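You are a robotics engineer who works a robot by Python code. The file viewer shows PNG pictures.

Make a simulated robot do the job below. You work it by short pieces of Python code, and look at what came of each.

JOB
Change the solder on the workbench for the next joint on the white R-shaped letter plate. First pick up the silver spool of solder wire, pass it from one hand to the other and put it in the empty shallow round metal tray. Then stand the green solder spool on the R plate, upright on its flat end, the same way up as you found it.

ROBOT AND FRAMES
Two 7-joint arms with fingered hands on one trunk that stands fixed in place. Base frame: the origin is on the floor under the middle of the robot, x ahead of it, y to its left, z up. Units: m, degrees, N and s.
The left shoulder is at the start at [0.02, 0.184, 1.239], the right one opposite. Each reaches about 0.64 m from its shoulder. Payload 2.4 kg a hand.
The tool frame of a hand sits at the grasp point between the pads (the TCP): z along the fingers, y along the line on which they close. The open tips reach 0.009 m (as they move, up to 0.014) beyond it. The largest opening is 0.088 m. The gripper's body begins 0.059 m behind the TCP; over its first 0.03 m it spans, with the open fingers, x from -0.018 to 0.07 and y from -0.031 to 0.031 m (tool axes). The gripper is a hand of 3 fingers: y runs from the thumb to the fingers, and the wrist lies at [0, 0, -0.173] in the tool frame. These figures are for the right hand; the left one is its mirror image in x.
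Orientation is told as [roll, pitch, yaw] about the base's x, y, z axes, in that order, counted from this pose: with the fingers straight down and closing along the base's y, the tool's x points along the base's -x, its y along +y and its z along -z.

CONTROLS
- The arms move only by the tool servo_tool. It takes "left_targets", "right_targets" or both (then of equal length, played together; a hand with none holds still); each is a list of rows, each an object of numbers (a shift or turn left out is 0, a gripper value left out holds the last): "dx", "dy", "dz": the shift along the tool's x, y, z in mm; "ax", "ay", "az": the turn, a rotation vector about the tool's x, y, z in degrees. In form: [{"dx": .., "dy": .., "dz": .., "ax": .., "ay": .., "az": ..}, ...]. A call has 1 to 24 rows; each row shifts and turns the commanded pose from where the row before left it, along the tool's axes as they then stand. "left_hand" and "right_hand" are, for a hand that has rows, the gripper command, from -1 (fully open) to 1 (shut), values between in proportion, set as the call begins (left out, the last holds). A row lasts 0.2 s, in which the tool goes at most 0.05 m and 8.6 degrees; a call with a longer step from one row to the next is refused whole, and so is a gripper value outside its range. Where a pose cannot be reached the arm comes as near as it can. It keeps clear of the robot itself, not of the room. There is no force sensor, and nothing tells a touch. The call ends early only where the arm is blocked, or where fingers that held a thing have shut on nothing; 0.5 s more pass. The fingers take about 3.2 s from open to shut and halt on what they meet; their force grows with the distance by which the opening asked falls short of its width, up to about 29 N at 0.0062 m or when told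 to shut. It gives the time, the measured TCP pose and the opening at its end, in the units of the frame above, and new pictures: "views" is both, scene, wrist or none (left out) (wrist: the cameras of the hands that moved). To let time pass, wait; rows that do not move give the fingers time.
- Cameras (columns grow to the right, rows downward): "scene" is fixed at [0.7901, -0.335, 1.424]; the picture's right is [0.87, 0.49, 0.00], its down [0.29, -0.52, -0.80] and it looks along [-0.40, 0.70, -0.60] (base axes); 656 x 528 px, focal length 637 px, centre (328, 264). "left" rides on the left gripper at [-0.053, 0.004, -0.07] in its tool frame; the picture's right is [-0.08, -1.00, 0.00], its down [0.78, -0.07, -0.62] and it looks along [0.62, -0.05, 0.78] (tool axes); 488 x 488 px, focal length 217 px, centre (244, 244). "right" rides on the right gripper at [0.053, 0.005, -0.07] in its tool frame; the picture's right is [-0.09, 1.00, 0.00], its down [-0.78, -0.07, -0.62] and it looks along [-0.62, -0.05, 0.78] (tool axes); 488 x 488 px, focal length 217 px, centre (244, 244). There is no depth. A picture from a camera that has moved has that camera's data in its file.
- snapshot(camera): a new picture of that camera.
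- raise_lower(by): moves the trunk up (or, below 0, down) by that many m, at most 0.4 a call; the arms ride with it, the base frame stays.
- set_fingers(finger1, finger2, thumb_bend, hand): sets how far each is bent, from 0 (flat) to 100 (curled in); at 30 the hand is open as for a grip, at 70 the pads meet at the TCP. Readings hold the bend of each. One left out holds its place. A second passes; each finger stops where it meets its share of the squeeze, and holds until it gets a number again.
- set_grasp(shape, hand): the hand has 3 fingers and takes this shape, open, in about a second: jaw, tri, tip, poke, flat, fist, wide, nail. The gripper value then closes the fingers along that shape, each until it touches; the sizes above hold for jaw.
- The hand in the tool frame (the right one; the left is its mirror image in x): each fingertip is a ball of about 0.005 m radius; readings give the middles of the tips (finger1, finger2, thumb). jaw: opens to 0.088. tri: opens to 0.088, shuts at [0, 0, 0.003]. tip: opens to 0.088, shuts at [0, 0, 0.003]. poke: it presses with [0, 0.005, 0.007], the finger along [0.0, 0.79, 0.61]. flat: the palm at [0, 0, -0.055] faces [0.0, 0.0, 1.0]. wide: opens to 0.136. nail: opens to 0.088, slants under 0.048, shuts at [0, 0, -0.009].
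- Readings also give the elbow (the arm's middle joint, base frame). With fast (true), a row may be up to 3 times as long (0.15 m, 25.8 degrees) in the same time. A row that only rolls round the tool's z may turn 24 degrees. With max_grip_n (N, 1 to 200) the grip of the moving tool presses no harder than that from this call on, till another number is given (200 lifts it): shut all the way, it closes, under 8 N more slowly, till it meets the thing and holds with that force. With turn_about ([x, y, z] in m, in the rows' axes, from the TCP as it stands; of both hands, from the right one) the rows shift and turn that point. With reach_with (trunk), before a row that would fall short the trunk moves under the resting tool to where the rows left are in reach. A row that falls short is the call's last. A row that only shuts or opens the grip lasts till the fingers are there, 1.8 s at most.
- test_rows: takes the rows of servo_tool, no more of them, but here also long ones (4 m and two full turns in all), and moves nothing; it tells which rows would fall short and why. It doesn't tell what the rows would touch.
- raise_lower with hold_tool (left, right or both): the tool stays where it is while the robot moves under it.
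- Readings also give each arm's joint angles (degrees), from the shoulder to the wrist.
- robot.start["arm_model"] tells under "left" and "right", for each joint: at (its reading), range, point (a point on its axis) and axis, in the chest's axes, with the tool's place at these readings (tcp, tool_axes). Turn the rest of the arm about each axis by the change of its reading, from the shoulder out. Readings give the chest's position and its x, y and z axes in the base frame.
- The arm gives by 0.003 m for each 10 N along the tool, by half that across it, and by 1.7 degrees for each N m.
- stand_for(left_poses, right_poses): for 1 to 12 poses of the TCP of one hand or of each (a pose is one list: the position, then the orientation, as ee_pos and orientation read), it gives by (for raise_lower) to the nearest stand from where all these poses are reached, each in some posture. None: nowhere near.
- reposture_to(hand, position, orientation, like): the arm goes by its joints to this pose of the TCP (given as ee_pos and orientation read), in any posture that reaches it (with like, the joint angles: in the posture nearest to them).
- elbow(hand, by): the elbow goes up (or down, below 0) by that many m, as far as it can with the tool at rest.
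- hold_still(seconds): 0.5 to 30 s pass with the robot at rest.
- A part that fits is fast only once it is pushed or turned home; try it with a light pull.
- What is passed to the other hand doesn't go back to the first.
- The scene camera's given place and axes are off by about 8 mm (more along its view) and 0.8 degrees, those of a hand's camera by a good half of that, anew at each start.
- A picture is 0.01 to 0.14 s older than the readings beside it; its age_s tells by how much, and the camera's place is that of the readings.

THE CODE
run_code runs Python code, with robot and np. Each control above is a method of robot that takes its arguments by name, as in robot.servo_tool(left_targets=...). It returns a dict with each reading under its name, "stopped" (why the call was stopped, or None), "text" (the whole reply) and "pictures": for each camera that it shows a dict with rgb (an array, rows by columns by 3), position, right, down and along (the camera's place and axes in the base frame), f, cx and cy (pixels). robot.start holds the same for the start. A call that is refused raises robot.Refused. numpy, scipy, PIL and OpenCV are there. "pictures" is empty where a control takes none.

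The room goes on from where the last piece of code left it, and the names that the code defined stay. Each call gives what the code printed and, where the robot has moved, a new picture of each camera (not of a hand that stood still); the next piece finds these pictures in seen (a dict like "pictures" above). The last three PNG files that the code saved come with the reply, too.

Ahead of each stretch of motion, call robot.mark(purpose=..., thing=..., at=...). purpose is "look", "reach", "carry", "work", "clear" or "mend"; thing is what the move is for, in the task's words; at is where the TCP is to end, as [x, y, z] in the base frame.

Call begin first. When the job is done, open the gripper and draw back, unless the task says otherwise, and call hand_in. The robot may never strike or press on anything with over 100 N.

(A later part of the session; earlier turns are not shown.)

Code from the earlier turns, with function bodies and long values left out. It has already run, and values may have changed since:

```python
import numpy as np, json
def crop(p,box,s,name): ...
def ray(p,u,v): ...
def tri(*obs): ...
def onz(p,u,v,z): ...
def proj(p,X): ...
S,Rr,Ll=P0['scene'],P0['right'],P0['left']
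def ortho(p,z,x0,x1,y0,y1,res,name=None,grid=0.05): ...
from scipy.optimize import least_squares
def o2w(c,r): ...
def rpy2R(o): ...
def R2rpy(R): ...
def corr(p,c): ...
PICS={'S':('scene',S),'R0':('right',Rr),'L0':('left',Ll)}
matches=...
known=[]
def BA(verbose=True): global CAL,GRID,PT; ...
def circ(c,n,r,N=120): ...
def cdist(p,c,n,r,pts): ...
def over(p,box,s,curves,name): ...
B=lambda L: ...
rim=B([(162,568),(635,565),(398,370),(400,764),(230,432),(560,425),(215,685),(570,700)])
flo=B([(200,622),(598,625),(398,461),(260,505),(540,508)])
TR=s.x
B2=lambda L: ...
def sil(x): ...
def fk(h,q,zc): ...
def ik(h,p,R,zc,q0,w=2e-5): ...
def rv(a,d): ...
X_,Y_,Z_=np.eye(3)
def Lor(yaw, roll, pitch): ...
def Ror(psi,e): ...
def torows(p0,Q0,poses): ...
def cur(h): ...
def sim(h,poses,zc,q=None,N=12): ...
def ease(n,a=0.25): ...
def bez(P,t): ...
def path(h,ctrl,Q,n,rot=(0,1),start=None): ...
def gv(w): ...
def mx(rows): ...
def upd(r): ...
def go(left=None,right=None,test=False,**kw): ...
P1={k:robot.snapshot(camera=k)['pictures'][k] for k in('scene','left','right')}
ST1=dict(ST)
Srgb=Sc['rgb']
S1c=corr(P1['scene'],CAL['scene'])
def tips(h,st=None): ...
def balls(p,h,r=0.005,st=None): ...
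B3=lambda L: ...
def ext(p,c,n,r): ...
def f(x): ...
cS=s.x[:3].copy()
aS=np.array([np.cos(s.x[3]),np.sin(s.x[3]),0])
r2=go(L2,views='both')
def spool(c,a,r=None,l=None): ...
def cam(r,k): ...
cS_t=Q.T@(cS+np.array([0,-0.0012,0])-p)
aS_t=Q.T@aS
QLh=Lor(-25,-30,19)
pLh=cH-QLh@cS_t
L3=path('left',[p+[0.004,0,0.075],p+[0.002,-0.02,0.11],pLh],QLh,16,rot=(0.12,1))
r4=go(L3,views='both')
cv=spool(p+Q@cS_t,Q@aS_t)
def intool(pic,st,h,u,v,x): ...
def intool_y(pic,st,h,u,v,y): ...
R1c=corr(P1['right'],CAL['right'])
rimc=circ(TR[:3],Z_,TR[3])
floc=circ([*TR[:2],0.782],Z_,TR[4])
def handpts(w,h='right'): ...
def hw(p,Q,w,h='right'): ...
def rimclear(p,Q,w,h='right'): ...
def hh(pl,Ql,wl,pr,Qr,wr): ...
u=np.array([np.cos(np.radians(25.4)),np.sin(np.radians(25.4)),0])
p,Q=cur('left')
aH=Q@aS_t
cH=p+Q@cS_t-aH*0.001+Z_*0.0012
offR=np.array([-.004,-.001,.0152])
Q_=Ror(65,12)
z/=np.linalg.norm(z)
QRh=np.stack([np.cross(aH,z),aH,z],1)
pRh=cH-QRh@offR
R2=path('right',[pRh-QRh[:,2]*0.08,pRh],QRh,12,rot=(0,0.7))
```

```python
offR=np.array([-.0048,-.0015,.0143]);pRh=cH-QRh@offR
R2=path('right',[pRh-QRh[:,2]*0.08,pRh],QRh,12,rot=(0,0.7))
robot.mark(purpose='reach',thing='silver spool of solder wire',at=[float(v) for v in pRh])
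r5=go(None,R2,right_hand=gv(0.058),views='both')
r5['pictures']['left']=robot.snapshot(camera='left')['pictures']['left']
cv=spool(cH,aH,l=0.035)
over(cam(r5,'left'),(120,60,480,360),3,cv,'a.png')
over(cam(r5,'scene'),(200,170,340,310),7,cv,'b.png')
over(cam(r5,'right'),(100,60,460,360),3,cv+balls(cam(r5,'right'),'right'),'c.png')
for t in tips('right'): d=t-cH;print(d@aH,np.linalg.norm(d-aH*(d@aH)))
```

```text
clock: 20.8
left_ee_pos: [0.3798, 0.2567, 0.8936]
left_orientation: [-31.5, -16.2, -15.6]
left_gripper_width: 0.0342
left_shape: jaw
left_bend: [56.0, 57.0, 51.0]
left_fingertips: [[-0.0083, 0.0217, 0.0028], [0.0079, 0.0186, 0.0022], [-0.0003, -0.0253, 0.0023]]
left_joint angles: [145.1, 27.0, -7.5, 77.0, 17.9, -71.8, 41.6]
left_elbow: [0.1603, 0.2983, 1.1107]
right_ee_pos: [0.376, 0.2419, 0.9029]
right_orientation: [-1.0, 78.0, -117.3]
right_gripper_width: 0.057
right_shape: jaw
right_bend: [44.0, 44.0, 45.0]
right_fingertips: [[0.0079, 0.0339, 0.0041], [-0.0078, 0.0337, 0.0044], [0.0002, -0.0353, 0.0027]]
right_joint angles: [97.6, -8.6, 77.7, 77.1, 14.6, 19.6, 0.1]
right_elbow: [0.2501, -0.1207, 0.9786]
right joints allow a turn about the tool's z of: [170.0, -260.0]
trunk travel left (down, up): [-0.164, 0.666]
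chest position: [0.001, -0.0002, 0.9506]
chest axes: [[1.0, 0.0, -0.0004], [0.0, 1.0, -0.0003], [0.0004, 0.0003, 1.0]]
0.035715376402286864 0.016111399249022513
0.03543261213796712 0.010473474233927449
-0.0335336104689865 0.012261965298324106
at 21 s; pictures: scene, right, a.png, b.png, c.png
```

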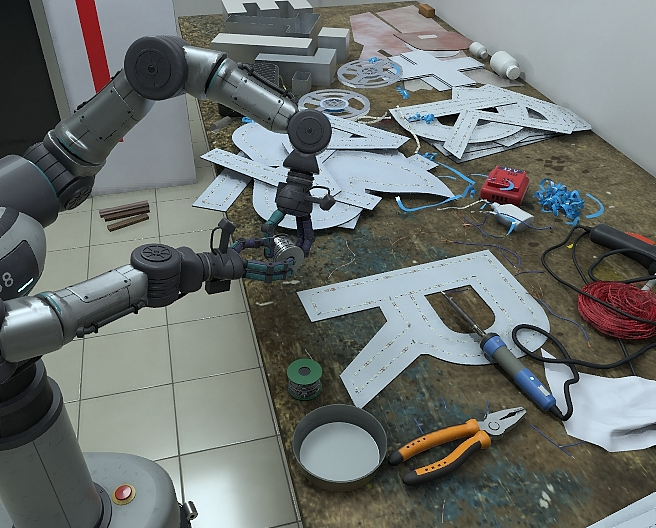

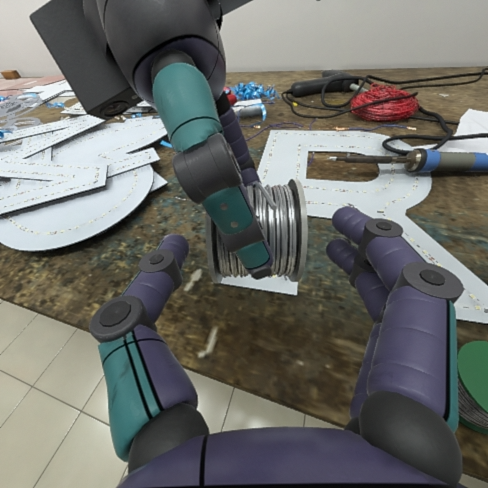

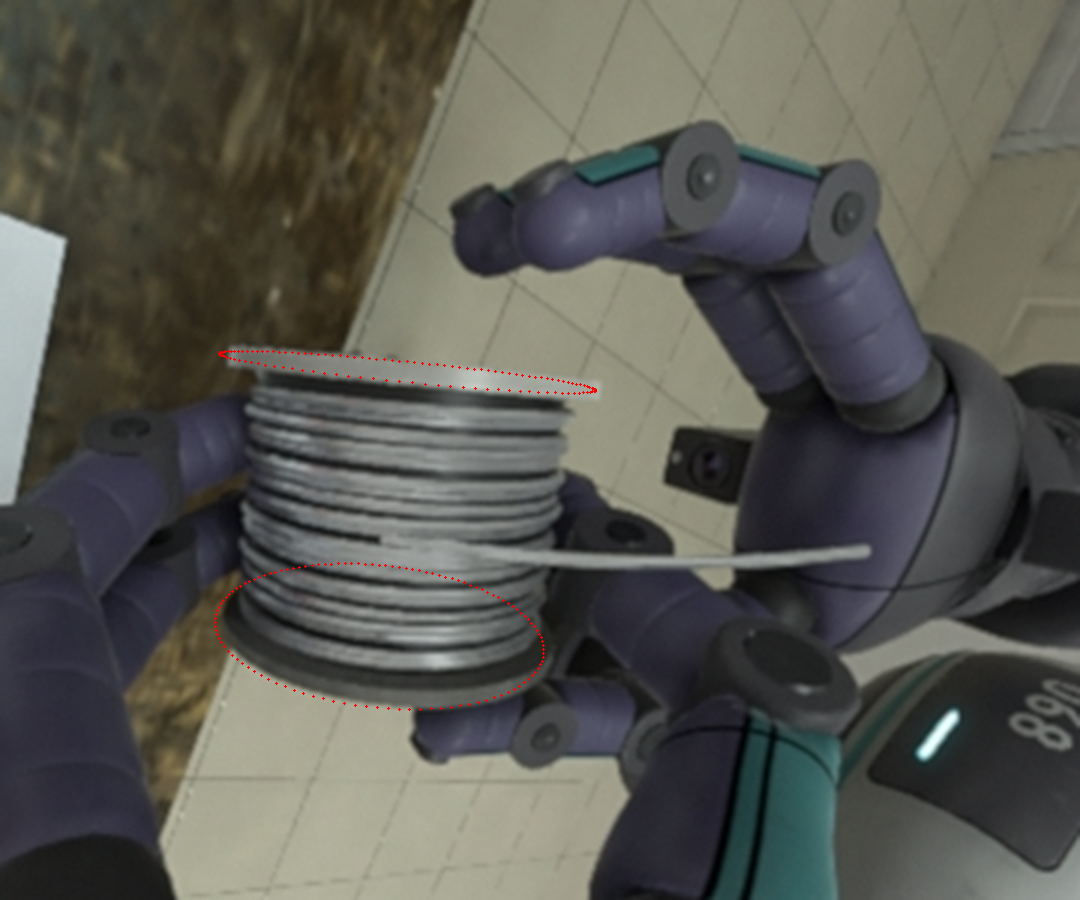

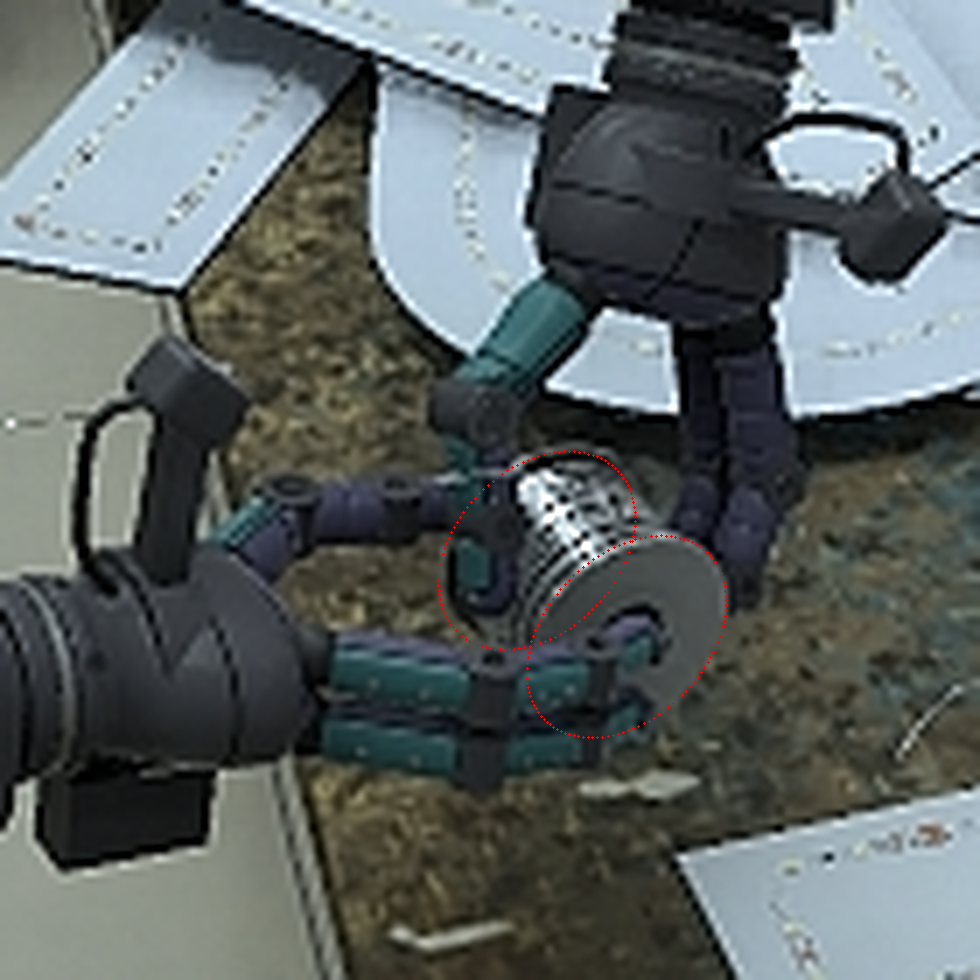

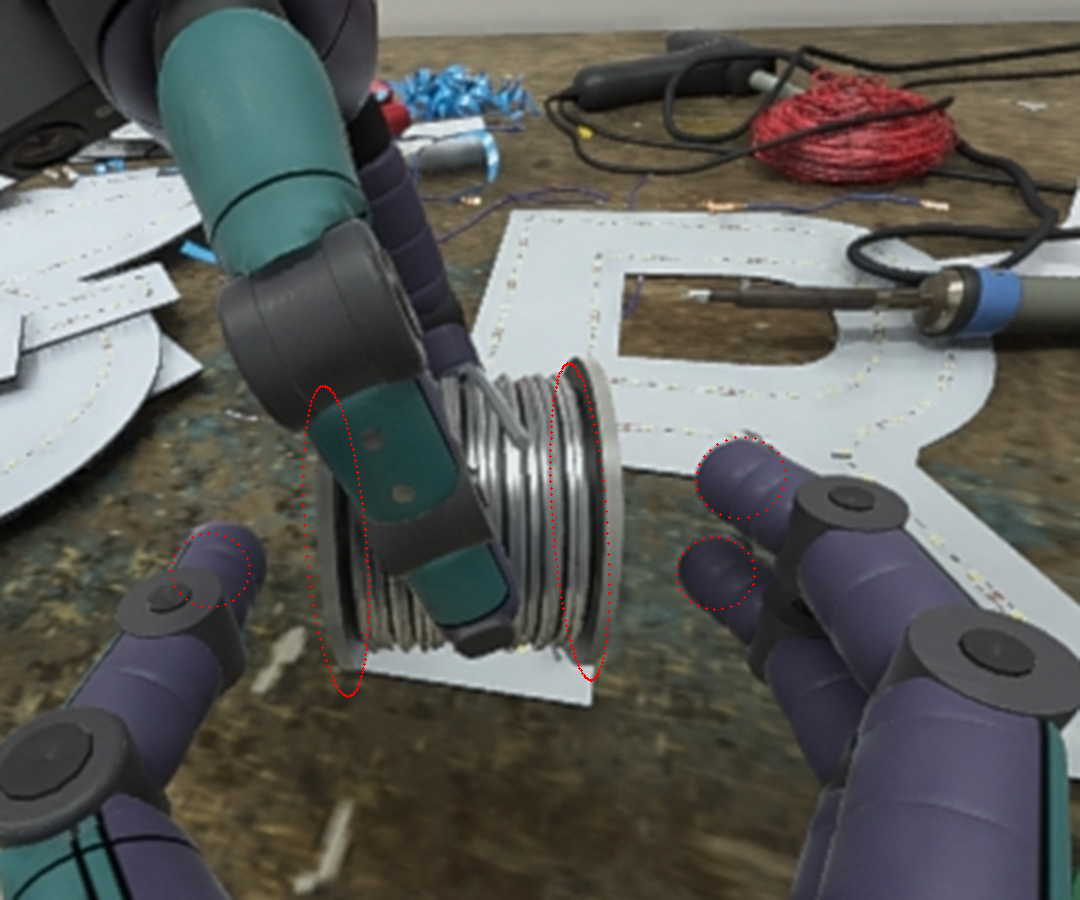

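```python
r6=upd(robot.servo_tool(right_targets=[{}],right_hand=1,max_grip_n=20,views='both'))
r6['pictures']['left']=robot.snapshot(camera='left')['pictures']['left']
over(cam(r6,'left'),(120,60,480,360),3,cv,'a.png')
over(cam(r6,'scene'),(230,210,330,300),10,cv,'b.png')
over(cam(r6,'right'),(100,60,460,360),3,cv+balls(cam(r6,'right'),'right'),'c.png')
for t in tips('right'): d=t-cH;print(d@aH,np.linalg.norm(d-aH*(d@aH)))
```

```text
clock: 22.8
left_ee_pos: [0.3798, 0.2564, 0.8936]
left_orientation: [-31.5, -16.2, -15.6]
left_gripper_width: 0.0342
left_shape: jaw
left_bend: [56.0, 57.0, 51.0]
left_fingertips: [[-0.0083, 0.0217, 0.0028], [0.0079, 0.0186, 0.0022], [-0.0003, -0.0253, 0.0023]]
left_joint angles: [145.2, 27.0, -7.5, 77.1, 17.9, -71.7, 41.6]
left_elbow: [0.1627, 0.296, 1.1124]
right_ee_pos: [0.3761, 0.2419, 0.9029]
right_orientation: [-1.0, 78.0, -117.4]
right_gripper_width: 0.0308
right_shape: jaw
right_bend: [57.0, 58.0, 55.0]
right_fingertips: [[0.0085, 0.0202, 0.0032], [-0.0077, 0.0193, 0.0028], [0.0001, -0.0229, 0.0023]]
right_joint angles: [97.5, -8.6, 77.8, 77.1, 14.6, 19.7, 0.2]
right_elbow: [0.2501, -0.1207, 0.9786]
right joints allow a turn about the tool's z of: [170.0, -260.0]
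trunk travel left (down, up): [-0.164, 0.666]
chest position: [0.001, -0.0002, 0.9506]
chest axes: [[1.0, 0.0, -0.0004], [0.0, 1.0, -0.0002], [0.0004, 0.0002, 1.0]]
0.022110872437589992 0.01713801237106769
0.02111380702717426 0.011845776883522811
-0.021043242460305703 0.012574579627107254
at 23 s; pictures: scene, right, a.png, b.png, c.png
```

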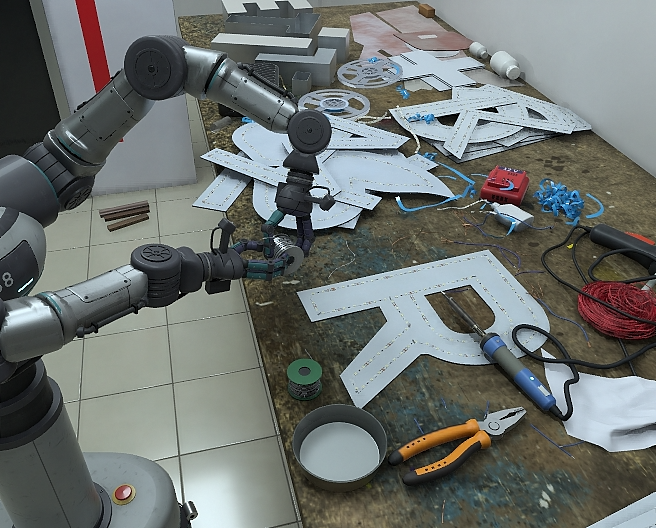

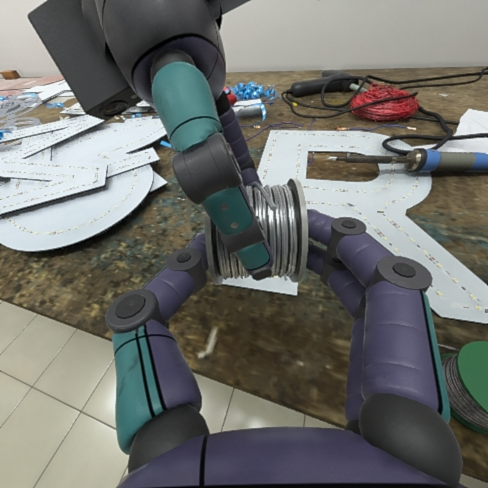

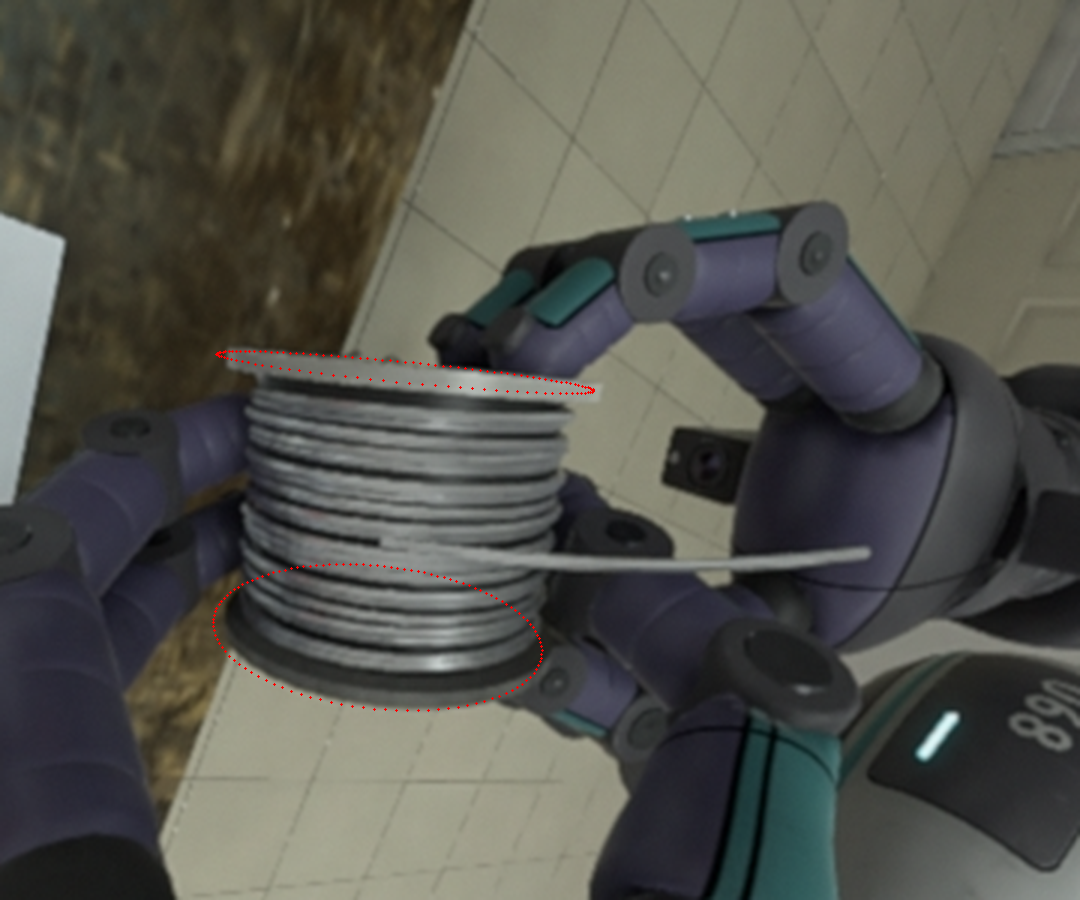

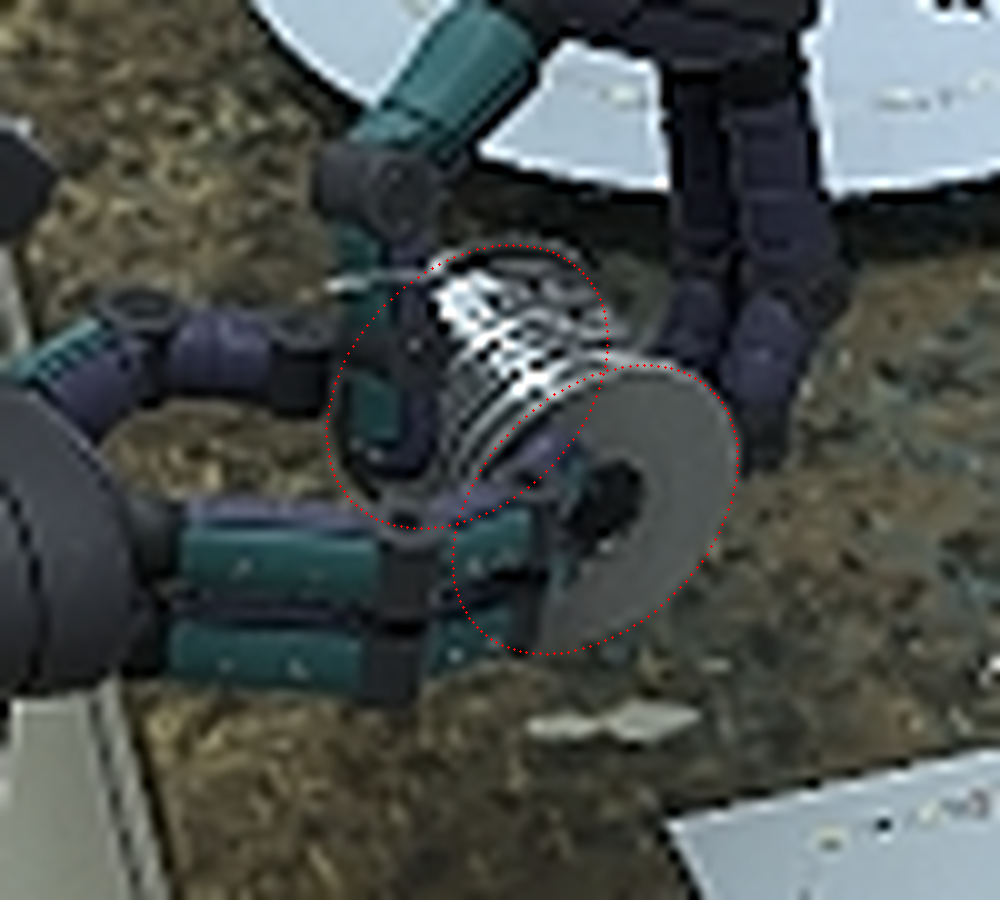

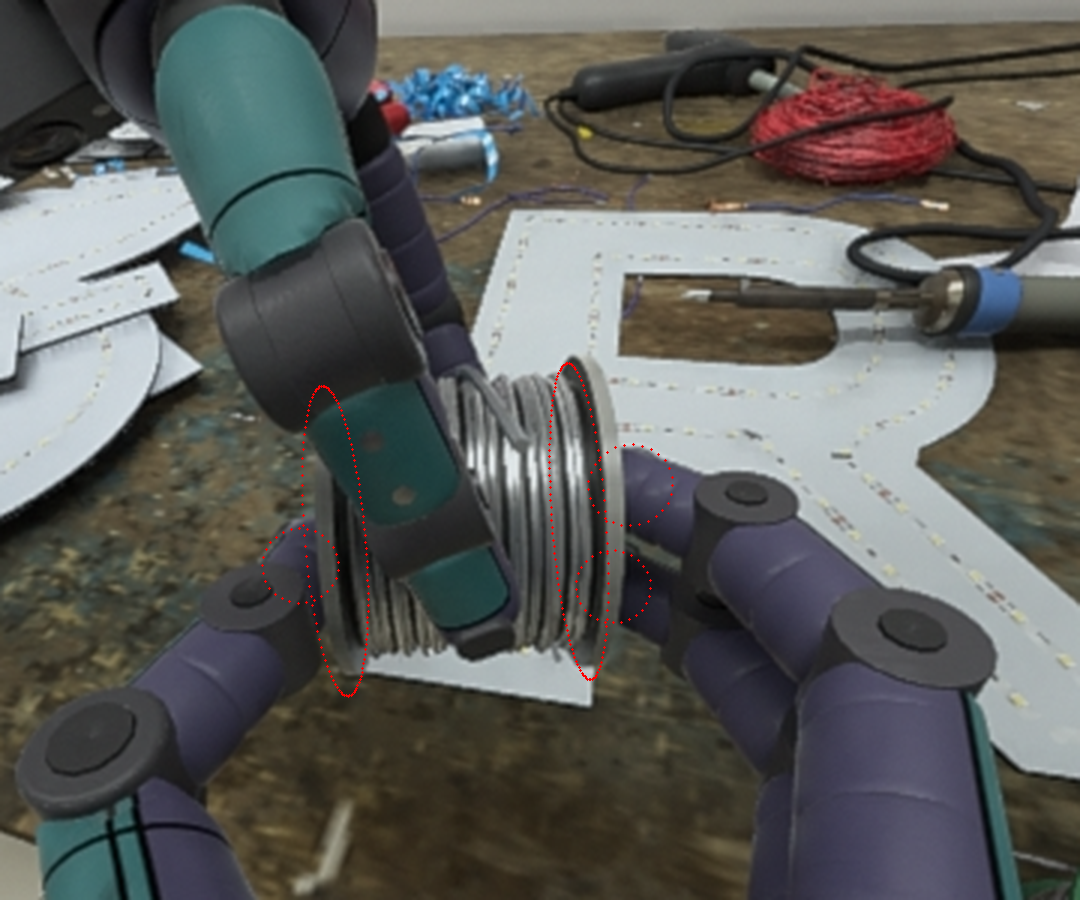

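```python
p,Q=cur('left');pLw=p-Q[:,2]*0.065
L4=[(p,Q)]*4+path('left',[pLw],Q,6)
print([round(hh(a,b,.066,*cur('right'),.033),4) for a,b in L4]);go(L4,test=True)
robot.mark(purpose='clear',thing='silver spool of solder wire',at=[float(v) for v in pLw])
r7=go(L4[3:],left_hand=gv(0.067),views='both')
r7['pictures']['right']=robot.snapshot(camera='right')['pictures']['right']
over(cam(r7,'scene'),(230,210,330,300),10,cv,'b.png')
over(cam(r7,'right'),(100,60,460,360),3,cv,'c.png')
```

```text
[np.float64(0.0127), np.float64(0.0127), np.float64(0.0127), np.float64(0.0127), np.float64(0.0129), np.float64(0.0153), np.float64(0.0214), np.float64(0.0321), np.float64(0.0433), np.float64(0.0481)]
{'left_targets': (np.float64(14.15), np.float64(0.0))} every row is in reach
left fingertips at the last pose, as now bent (base frame): [[0.39, 0.306, 0.937], [0.374, 0.308, 0.934], [0.365, 0.272, 0.959]]
clock: 25.8
left_ee_pos: [0.3744, 0.2925, 0.9486]
left_orientation: [-31.5, -16.2, -15.6]
left_gripper_width: 0.0676
left_shape: jaw
left_bend: [39.0, 40.0, 39.0]
left_fingertips: [[-0.0082, 0.0394, 0.0041], [0.008, 0.0376, 0.0041], [-0.0001, -0.0394, 0.0028]]
left_joint angles: [146.7, 28.9, -9.7, 62.4, 16.0, -87.3, 44.2]
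left_elbow: [0.153, 0.3046, 1.109]
right_ee_pos: [0.3763, 0.2419, 0.9031]
right_orientation: [-1.0, 78.0, -117.3]
right_gripper_width: 0.0308
right_shape: jaw
right_bend: [57.0, 58.0, 55.0]
right_fingertips: [[0.0085, 0.0202, 0.0032], [-0.0077, 0.0193, 0.0028], [0.0001, -0.0229, 0.0023]]
right_joint angles: [97.6, -8.6, 77.7, 77.0, 14.7, 19.6, 0.2]
right_elbow: [0.2501, -0.1207, 0.9786]
left joints allow a turn about the tool's z of: [250.0, -150.0]
trunk travel left (down, up): [-0.164, 0.666]
chest position: [0.001, -0.0002, 0.9506]
chest axes: [[1.0, 0.0, -0.0003], [0.0, 1.0, -0.0002], [0.0003, 0.0002, 1.0]]
at 26 s; pictures: scene, left, b.png, c.png
```

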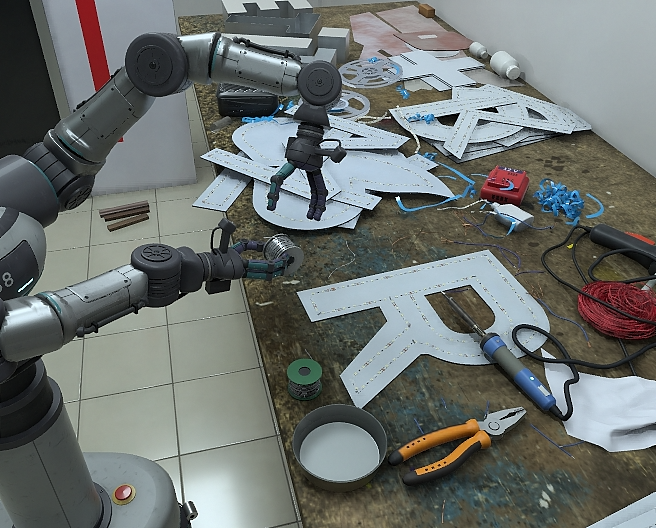

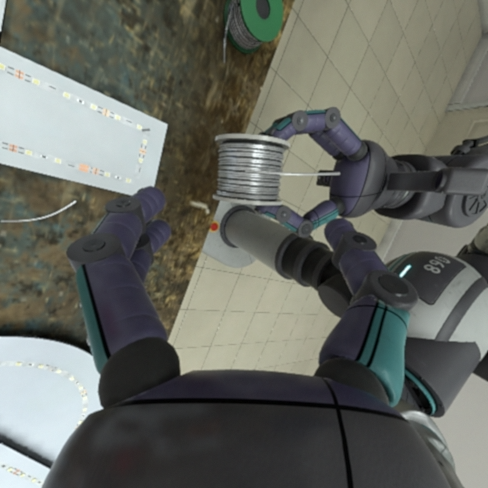

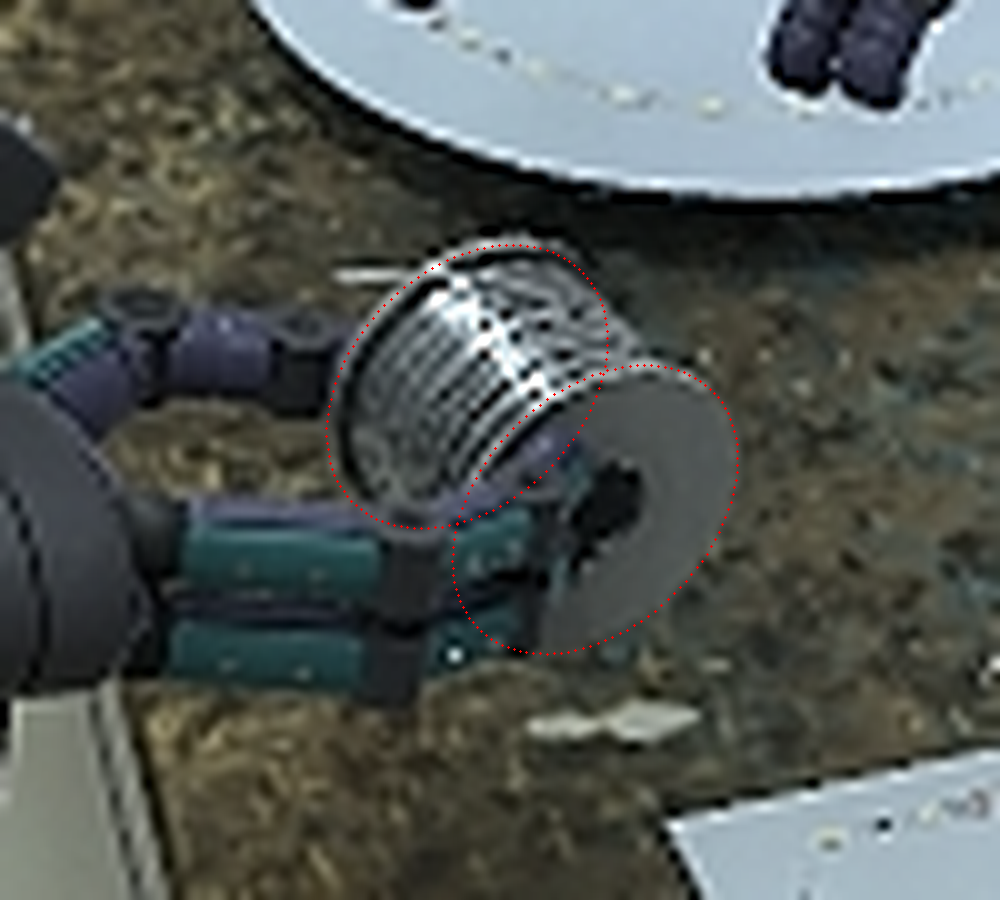

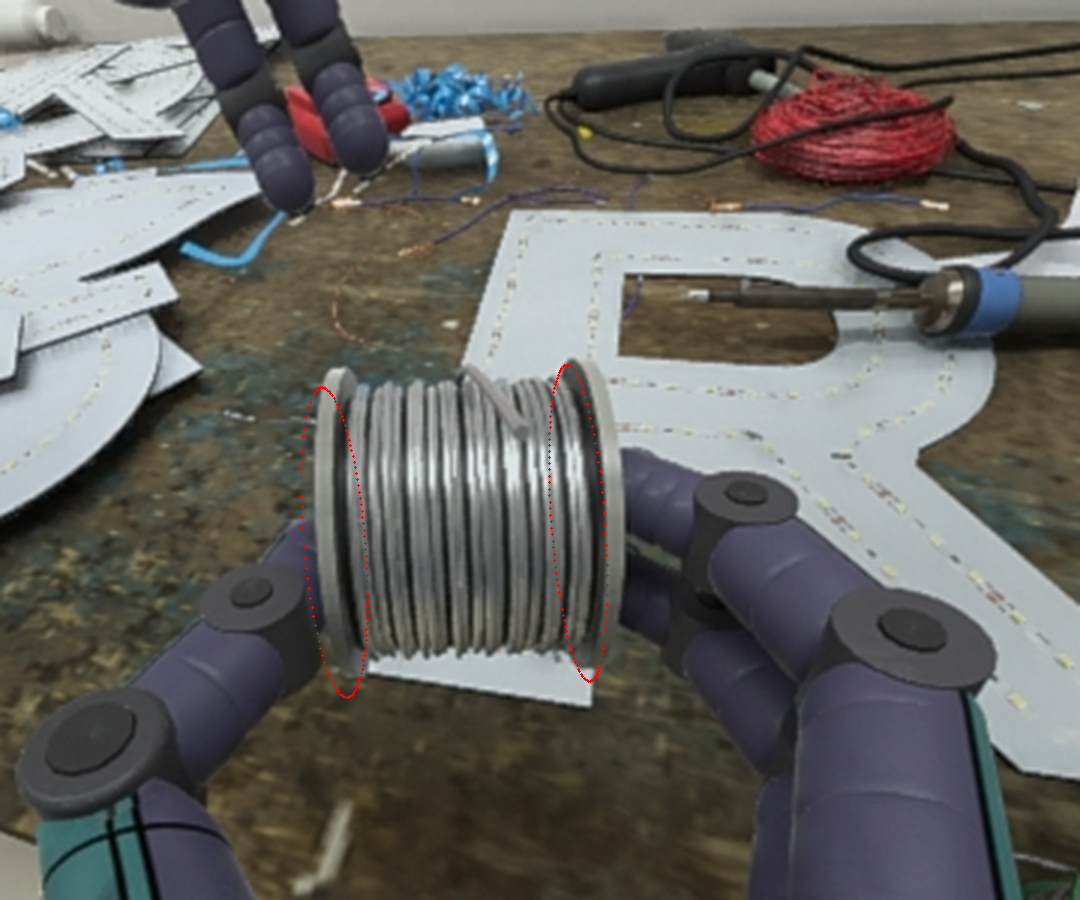

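```python
p,Q=cur('right');offR=Q.T@(cH+Z_*0.0007+aH*0.0004-p);aR=Q.T@aH;print(offR,aR)
QRt=Ror(25.4,31);lat=-QRt[:,1]
cT=np.array([*TR[:2],0.805])+lat*0.003+u*0.001;pRt=cT-QRt@offR
print(pRt,rimclear(pRt,QRt,.033),rimclear(pRt,QRt,.052),np.linalg.norm(pRt-.173*QRt[:,2]-[.0207,-.1847,.9506]))
pRa=pRt+Z_*0.035
R3=path('right',[np.array([0.48,0.17,0.905]),pRa+Z_*0.045,pRa],QRt,16,rot=(0,0.92))
print('lowest hand point',[round(float((hw(a,b,.033)[0][:,2]-hw(a,b,.033)[1]).min()),3) for a,b in R3])
print('wrist',[round(float(np.linalg.norm(a-.173*b[:,2]-[.0207,-.1847,.9506])),3) for a,b in R3])
print(min(hh(*cur('left'),.067,a,b,.033) for a,b in R3))
t=robot.test_rows(right_targets=torows(p,Q,R3+[(pRt,QRt)]))['text'];print(t)
if t.startswith('every'):
    robot.mark(purpose='carry',thing='silver spool of solder wire',at=[float(v) for v in pRt])
    r8=go(None,R3,views='both')
    p,Q=cur('right');cv=spool(p+Q@offR,Q@aR,l=0.034)+[rimc,floc]
    over(cam(r8,'scene'),(250,350,410,510),6,cv,'b.png')
    over(cam(r8,'right'),(70,90,430,450),3,cv,'c.png')
```

```text
[-0.0043 -0.0017  0.0139] [0.0054 1.     0.0073]
[0.5634 0.0753 0.8158] 0.008133763305156059 0.00617591828835105 0.455741961224134
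lowest hand point [0.879, 0.88, 0.881, 0.883, 0.885, 0.886, 0.886, 0.885, 0.882, 0.879, 0.875, 0.868, 0.859, 0.85, 0.842, 0.837]
wrist [0.393, 0.394, 0.396, 0.398, 0.401, 0.406, 0.41, 0.416, 0.421, 0.428, 0.435, 0.443, 0.449, 0.452, 0.453, 0.454]
0.0494317986813257
every row is in reach
right fingertips at the last pose, as now bent (base frame): [[0.578, 0.061, 0.821], [0.571, 0.059, 0.807], [0.556, 0.097, 0.815]]
clock: 30.0
left_ee_pos: [0.3747, 0.2922, 0.9484]
left_orientation: [-31.5, -16.2, -15.6]
left_gripper_width: 0.0676
left_shape: jaw
left_bend: [39.0, 40.0, 39.0]
left_fingertips: [[-0.0082, 0.0394, 0.0041], [0.008, 0.0376, 0.0041], [-0.0001, -0.0394, 0.0028]]
left_joint angles: [146.7, 28.8, -9.6, 62.1, 16.0, -87.7, 44.3]
left_elbow: [0.1557, 0.3021, 1.1102]
right_ee_pos: [0.5639, 0.0767, 0.8516]
right_orientation: [-0.4, 59.0, -154.5]
right_gripper_width: 0.0308
right_shape: jaw
right_bend: [57.0, 58.0, 55.0]
right_fingertips: [[0.0085, 0.0202, 0.0032], [-0.0077, 0.0193, 0.0028], [0.0001, -0.0229, 0.0023]]
right_joint angles: [100.6, -13.4, 49.1, 34.4, 100.7, 21.0, -52.9]
right_elbow: [0.2486, -0.1089, 0.975]
right joints allow a turn about the tool's z of: [250.0, -120.0]
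trunk travel left (down, up): [-0.164, 0.666]
chest position: [0.0008, 0.0009, 0.9496]
chest axes: [[1.0, 0.0, -0.0004], [0.0, 1.0, -0.0002], [0.0004, 0.0002, 1.0]]
at 30 s; pictures: scene, right, b.png, c.png
```

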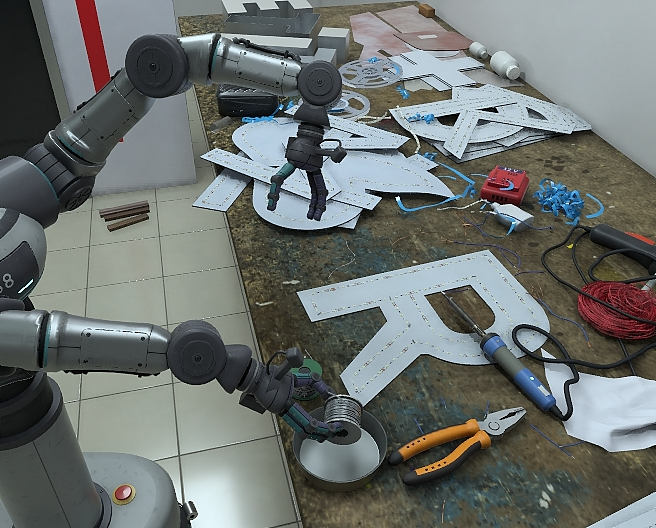

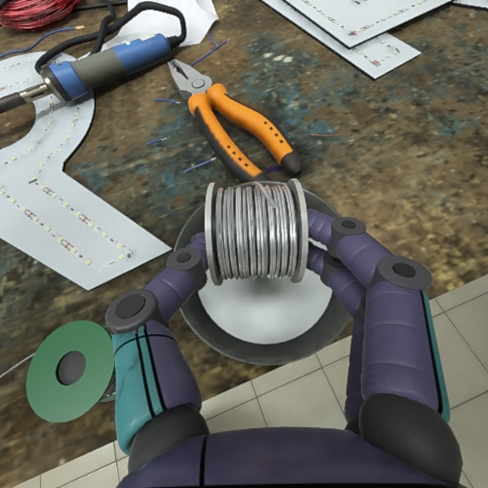

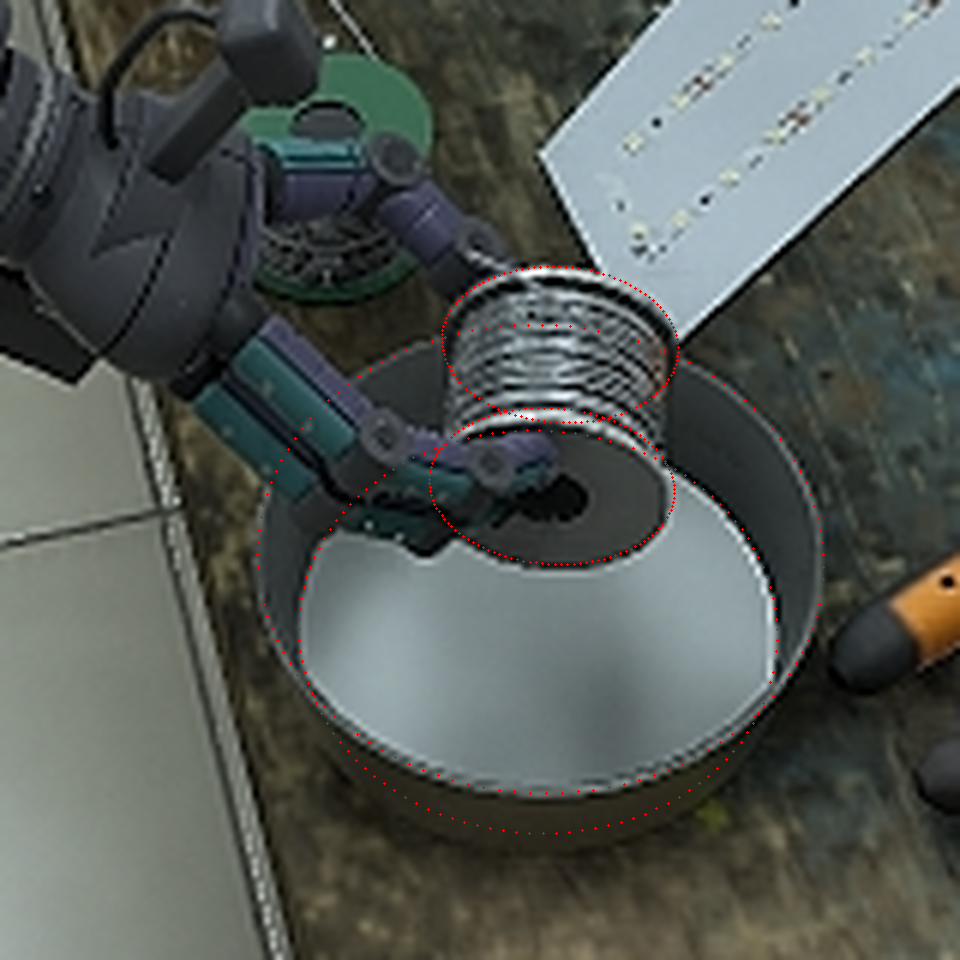

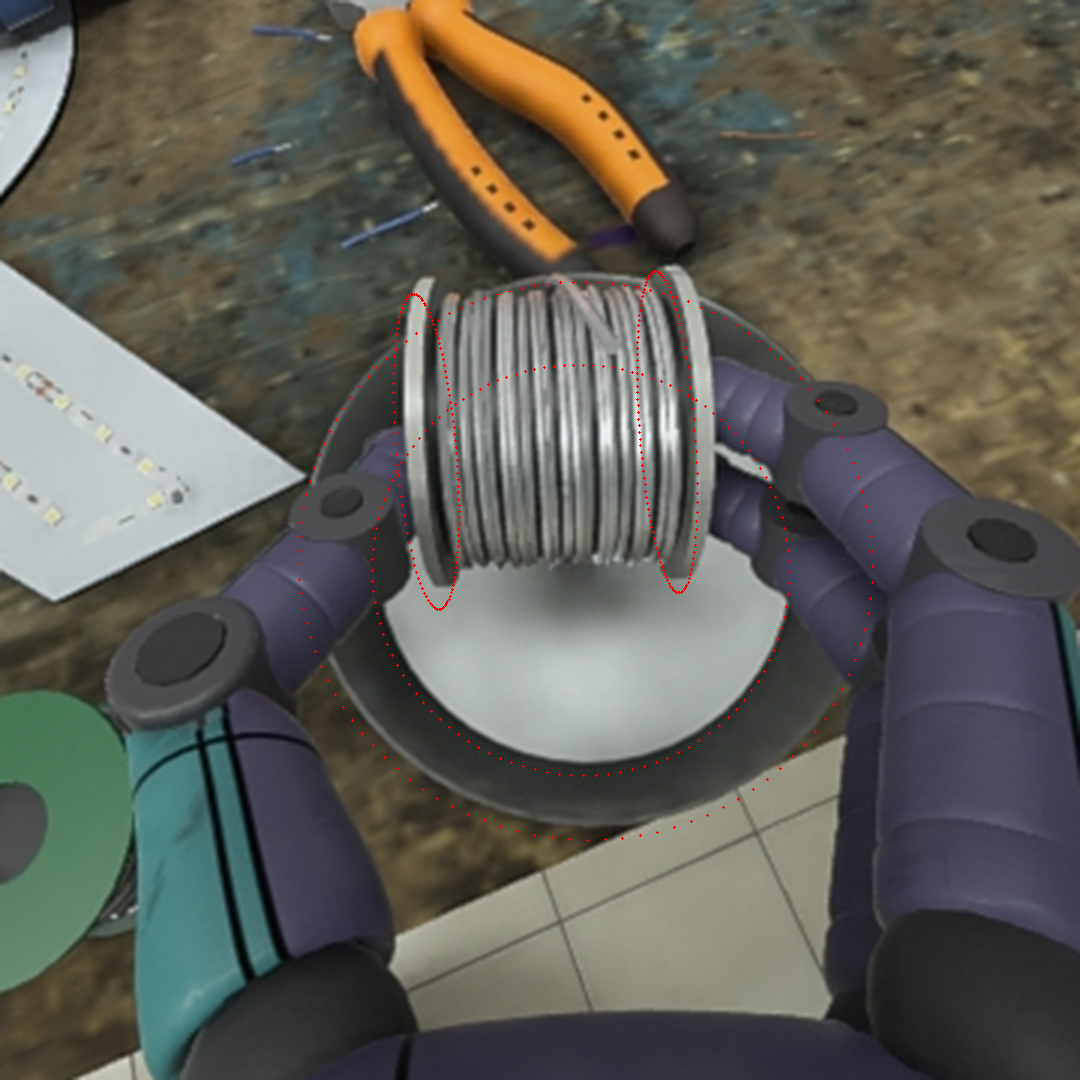

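```python
PICS['R2']=('right',r8['pictures']['right']);PICS['R3']=('right',r5['pictures']['right']);PICS['L2']=('left',r7['pictures']['left']);PICS['L3']=('left',r4['pictures']['left'])
matches['leg'].append(('R2',88.3,290.7));matches['legtip'].append(('R2',172,249));matches['green'].append(('R2',71,368.3))
matches['dot']=[('R2',129.3,255.7),('S',357.2,391.7)]
matches['Rtop'].append(('R3',100+511/3,60+211/3));matches['stem2']+= [('R3',100+591/3,60+705/3),('L3',60+245/3,100+118/3)]
matches['pA'].append(('R3',100+203/3,60+368/3));matches['pB'].append(('R3',100+179/3,60+297/3))
for t,o in zip(tips('right',r5),[(346,219),(338.7,251.3),(175.3,247.3)]): known.append(('R3',t,np.array(o),2.5))
for t,o in zip(tips('left',ST1),[(150,200.5),(158,232),(337.5,231.5)]): known.append(('L1',t,np.array(o),2.5))
for t,o in zip(tips('right',ST1),[(70+968/8,210+532/8),(70+953/8,210+620/8),(70+752/8,210+329/8)]): known.append(('S',t,np.array(o),1.0))
for t,o in zip(tips('left',ST1),[(300+613/9,100+564/9),(300+548/9,100+552/9),(300+319/9,100+804/9)]): known.append(('S',t,np.array(o),1.0))
BA()
Sc=corr(S,CAL['scene']);Sc['rgb']=Srgb;R8=cam(r8,'right');R1c=corr(P1['right'],CAL['right'])
B4=lambda L:np.array(L)/3+[70,90];B5=lambda L:np.array(L)/9+[400,180];B6=lambda L:np.array(L)/6+[250,350]
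fl8=B4([(383,605),(430,693),(500,745),(590,762),(680,738),(750,682),(787,605)]);rm8=B4([(330,660),(400,752),(500,812),(590,824),(700,800),(820,715),(570,273),(330,432),(780,345)])
fl1=B5([(270,407),(350,378),(440,370),(600,390),(780,465)]);rm1=B5([(240,420),(330,258),(540,209),(300,620),(500,790),(780,930)])
def f(x):
    cr=[x[0],x[1],x[2]];cf=[x[0],x[1],x[5]]
    return np.r_[cdist(Sc,cr,Z_,x[3],rim),cdist(Sc,cf,Z_,x[4],flo),cdist(R8,cr,Z_,x[3],rm8),cdist(R8,cf,Z_,x[4],fl8),cdist(R1c,cr,Z_,x[3],rm1),cdist(R1c,cf,Z_,x[4],fl1)]
s=least_squares(f,[*TR,.782],diff_step=1e-4);TR2=s.x;print('tray',TR2,np.abs(s.fun).max(),s.fun.std())
p,Q=cur('right');a=Q@aR
def f(x):
    c=x;o=[]
    for sg,top,bot in((-1,278,588),(1,265,578)):
        uv=proj(R8,circ(c+sg*a*0.016,a,.023,360));o+=[(uv[:,1].min()-90-top/3)/2,(uv[:,1].max()-90-bot/3)/2]
    o+=[(proj(R8,circ(c-a*.017,a,.023))[:,0].min()-70-403/3)/2,(proj(R8,circ(c+a*.017,a,.023))[:,0].max()-70-716/3)/2]
    return np.r_[o,cdist(Sc,c-a*.017,a,.023,B6([(555,265),(445,330),(678,350)])),cdist(Sc,c+a*.017,a,.023,B6([(560,570),(673,495),(635,550)]))]
s=least_squares(f,p+Q@offR,diff_step=1e-4);print(s.x,p+Q@offR,s.fun);cNow=s.x
```

```text
scene [ 0.3061  1.1823 -6.7746] [-0.5267 -0.1693 -0.6025] sd [1.2926 0.6408 1.3022]
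right [-6.2042 -2.2059  0.9046] [0.4336 0.0355 0.0849] sd [0.5995 0.5371 0.7006]
left [-1.5713  4.8047 -2.3259] [ 0.2272  0.1426 -0.2065] sd [0.6887 0.67   0.846 ]
grid [ 0.3104 -0.0083  2.353   0.2627  0.2627]
prior 0.86 
extra 0.24 
tS 0.22 
tR0 0.15 
tL0 0.2 
green 0.34 [0.4803 0.1473 0.8119]
leg 0.37 [0.5111 0.1874 0.7833]
stem1 0.26 [0.3651 0.3082 0.7826]
stem2 0.35 [0.4217 0.2601 0.7836]
hole 0.23 [0.5956 0.4667 0.7823]
n1 0.76 [0.1252 0.4374 0.7855]
m1 0.05 [-0.027   0.5547  0.8048]
m2 0.67 [-0.0272  0.6081  0.8021]
button 0.15 [0.0615 0.1056 0.269 ]
pA 0.18 [0.3633 0.5013 0.791 ]
pB 0.34 [0.3686 0.5611 0.8   ]
bit 1.05 [0.3641 0.4727 0.7806]
tail 0.23 [0.3824 0.4555 0.8142]
Rtop 0.23 [0.5885 0.5756 0.7814]
legtip 0.33 [0.5619 0.1469 0.7822]
dot 0.03 [0.5448 0.174  0.7835]
known 0.47 
[ 0.7946  0.0217 -0.2146 -0.6227  0.2908 -0.2515 -0.0224  0.3148 -0.0246
  0.552   0.4555 -0.1586  0.1566 -0.4679 -0.2159 -0.855  -0.8096  0.2626
  0.345  -0.9499  0.1672  0.423   0.1968  0.7332 -0.6768  0.2882 -0.8296
  0.5901 -0.3172  0.571   0.5725  0.1348  0.0195  0.1802  0.058  -0.5189]
tray [0.5727 0.0779 0.8071 0.0556 0.0477 0.782 ] 1.5851456917275029 0.6649071683908899
[0.573  0.0817 0.8424] [0.5719 0.0825 0.8408] [ 0.431   0.957  -0.9224  0.0436  1.0707 -0.6842  0.4015  0.0174 -0.2569
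  0.8436 -0.4236  0.2162]
at 30 s; pictures: none, as the robot has not moved
```

```python
TR=TR2[:5];rimc=circ(TR[:3],Z_,TR[3]);floc=circ([*TR[:2],0.782],Z_,TR[4])
p,Q=cur('right');offR=Q.T@(cNow-p)
pRt=p+[0,-0.0005,-0.037];print(rimclear(pRt,QRt,.033),rimclear(pRt,QRt,.052))
R4=[(p+(pRt-p)*t,QRt) for t in (0.15,0.4,0.64,0.82,0.93,1)]
r9=go(None,R4,views='both')
p,Q=cur('right');cv=spool(p+Q@offR,Q@aR,l=0.034)+[rimc,floc];print(p+Q@offR,pRt)
over(cam(r9,'scene'),(250,350,410,510),6,cv,'b.png')
over(cam(r9,'right'),(70,90,430,450),3,cv,'c.png')
```

```text
0.006716229947453293 0.005894002691132486
clock: 31.5
left_ee_pos: [0.3741, 0.2922, 0.9487]
left_orientation: [-31.5, -16.2, -15.6]
left_gripper_width: 0.0676
left_shape: jaw
left_bend: [39.0, 40.0, 39.0]
left_fingertips: [[-0.0082, 0.0394, 0.0041], [0.008, 0.0376, 0.0041], [-0.0001, -0.0394, 0.0028]]
left_joint angles: [146.7, 28.8, -9.6, 62.1, 16.0, -87.7, 44.3]
left_elbow: [0.1557, 0.3021, 1.1102]
right_ee_pos: [0.5634, 0.076, 0.8157]
right_orientation: [0.7, 59.1, -154.2]
right_gripper_width: 0.0307
right_shape: jaw
right_bend: [57.0, 58.0, 55.0]
right_fingertips: [[0.0078, 0.0188, 0.0028], [-0.0077, 0.0193, 0.0028], [0.0001, -0.0229, 0.0023]]
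right_joint angles: [96.5, -15.1, 43.4, 33.2, 95.5, 17.0, -44.7]
right_elbow: [0.2464, -0.1056, 0.9525]
right joints allow a turn about the tool's z of: [250.0, -130.0]
trunk travel left (down, up): [-0.164, 0.666]
chest position: [0.0001, -0.0005, 0.9496]
chest axes: [[1.0, 0.0, 0.0002], [0.0, 1.0, -0.0001], [-0.0002, 0.0001, 1.0]]
[0.5726 0.0809 0.8065] [0.5639 0.0762 0.8146]
at 32 s; pictures: scene, right, b.png, c.png
```

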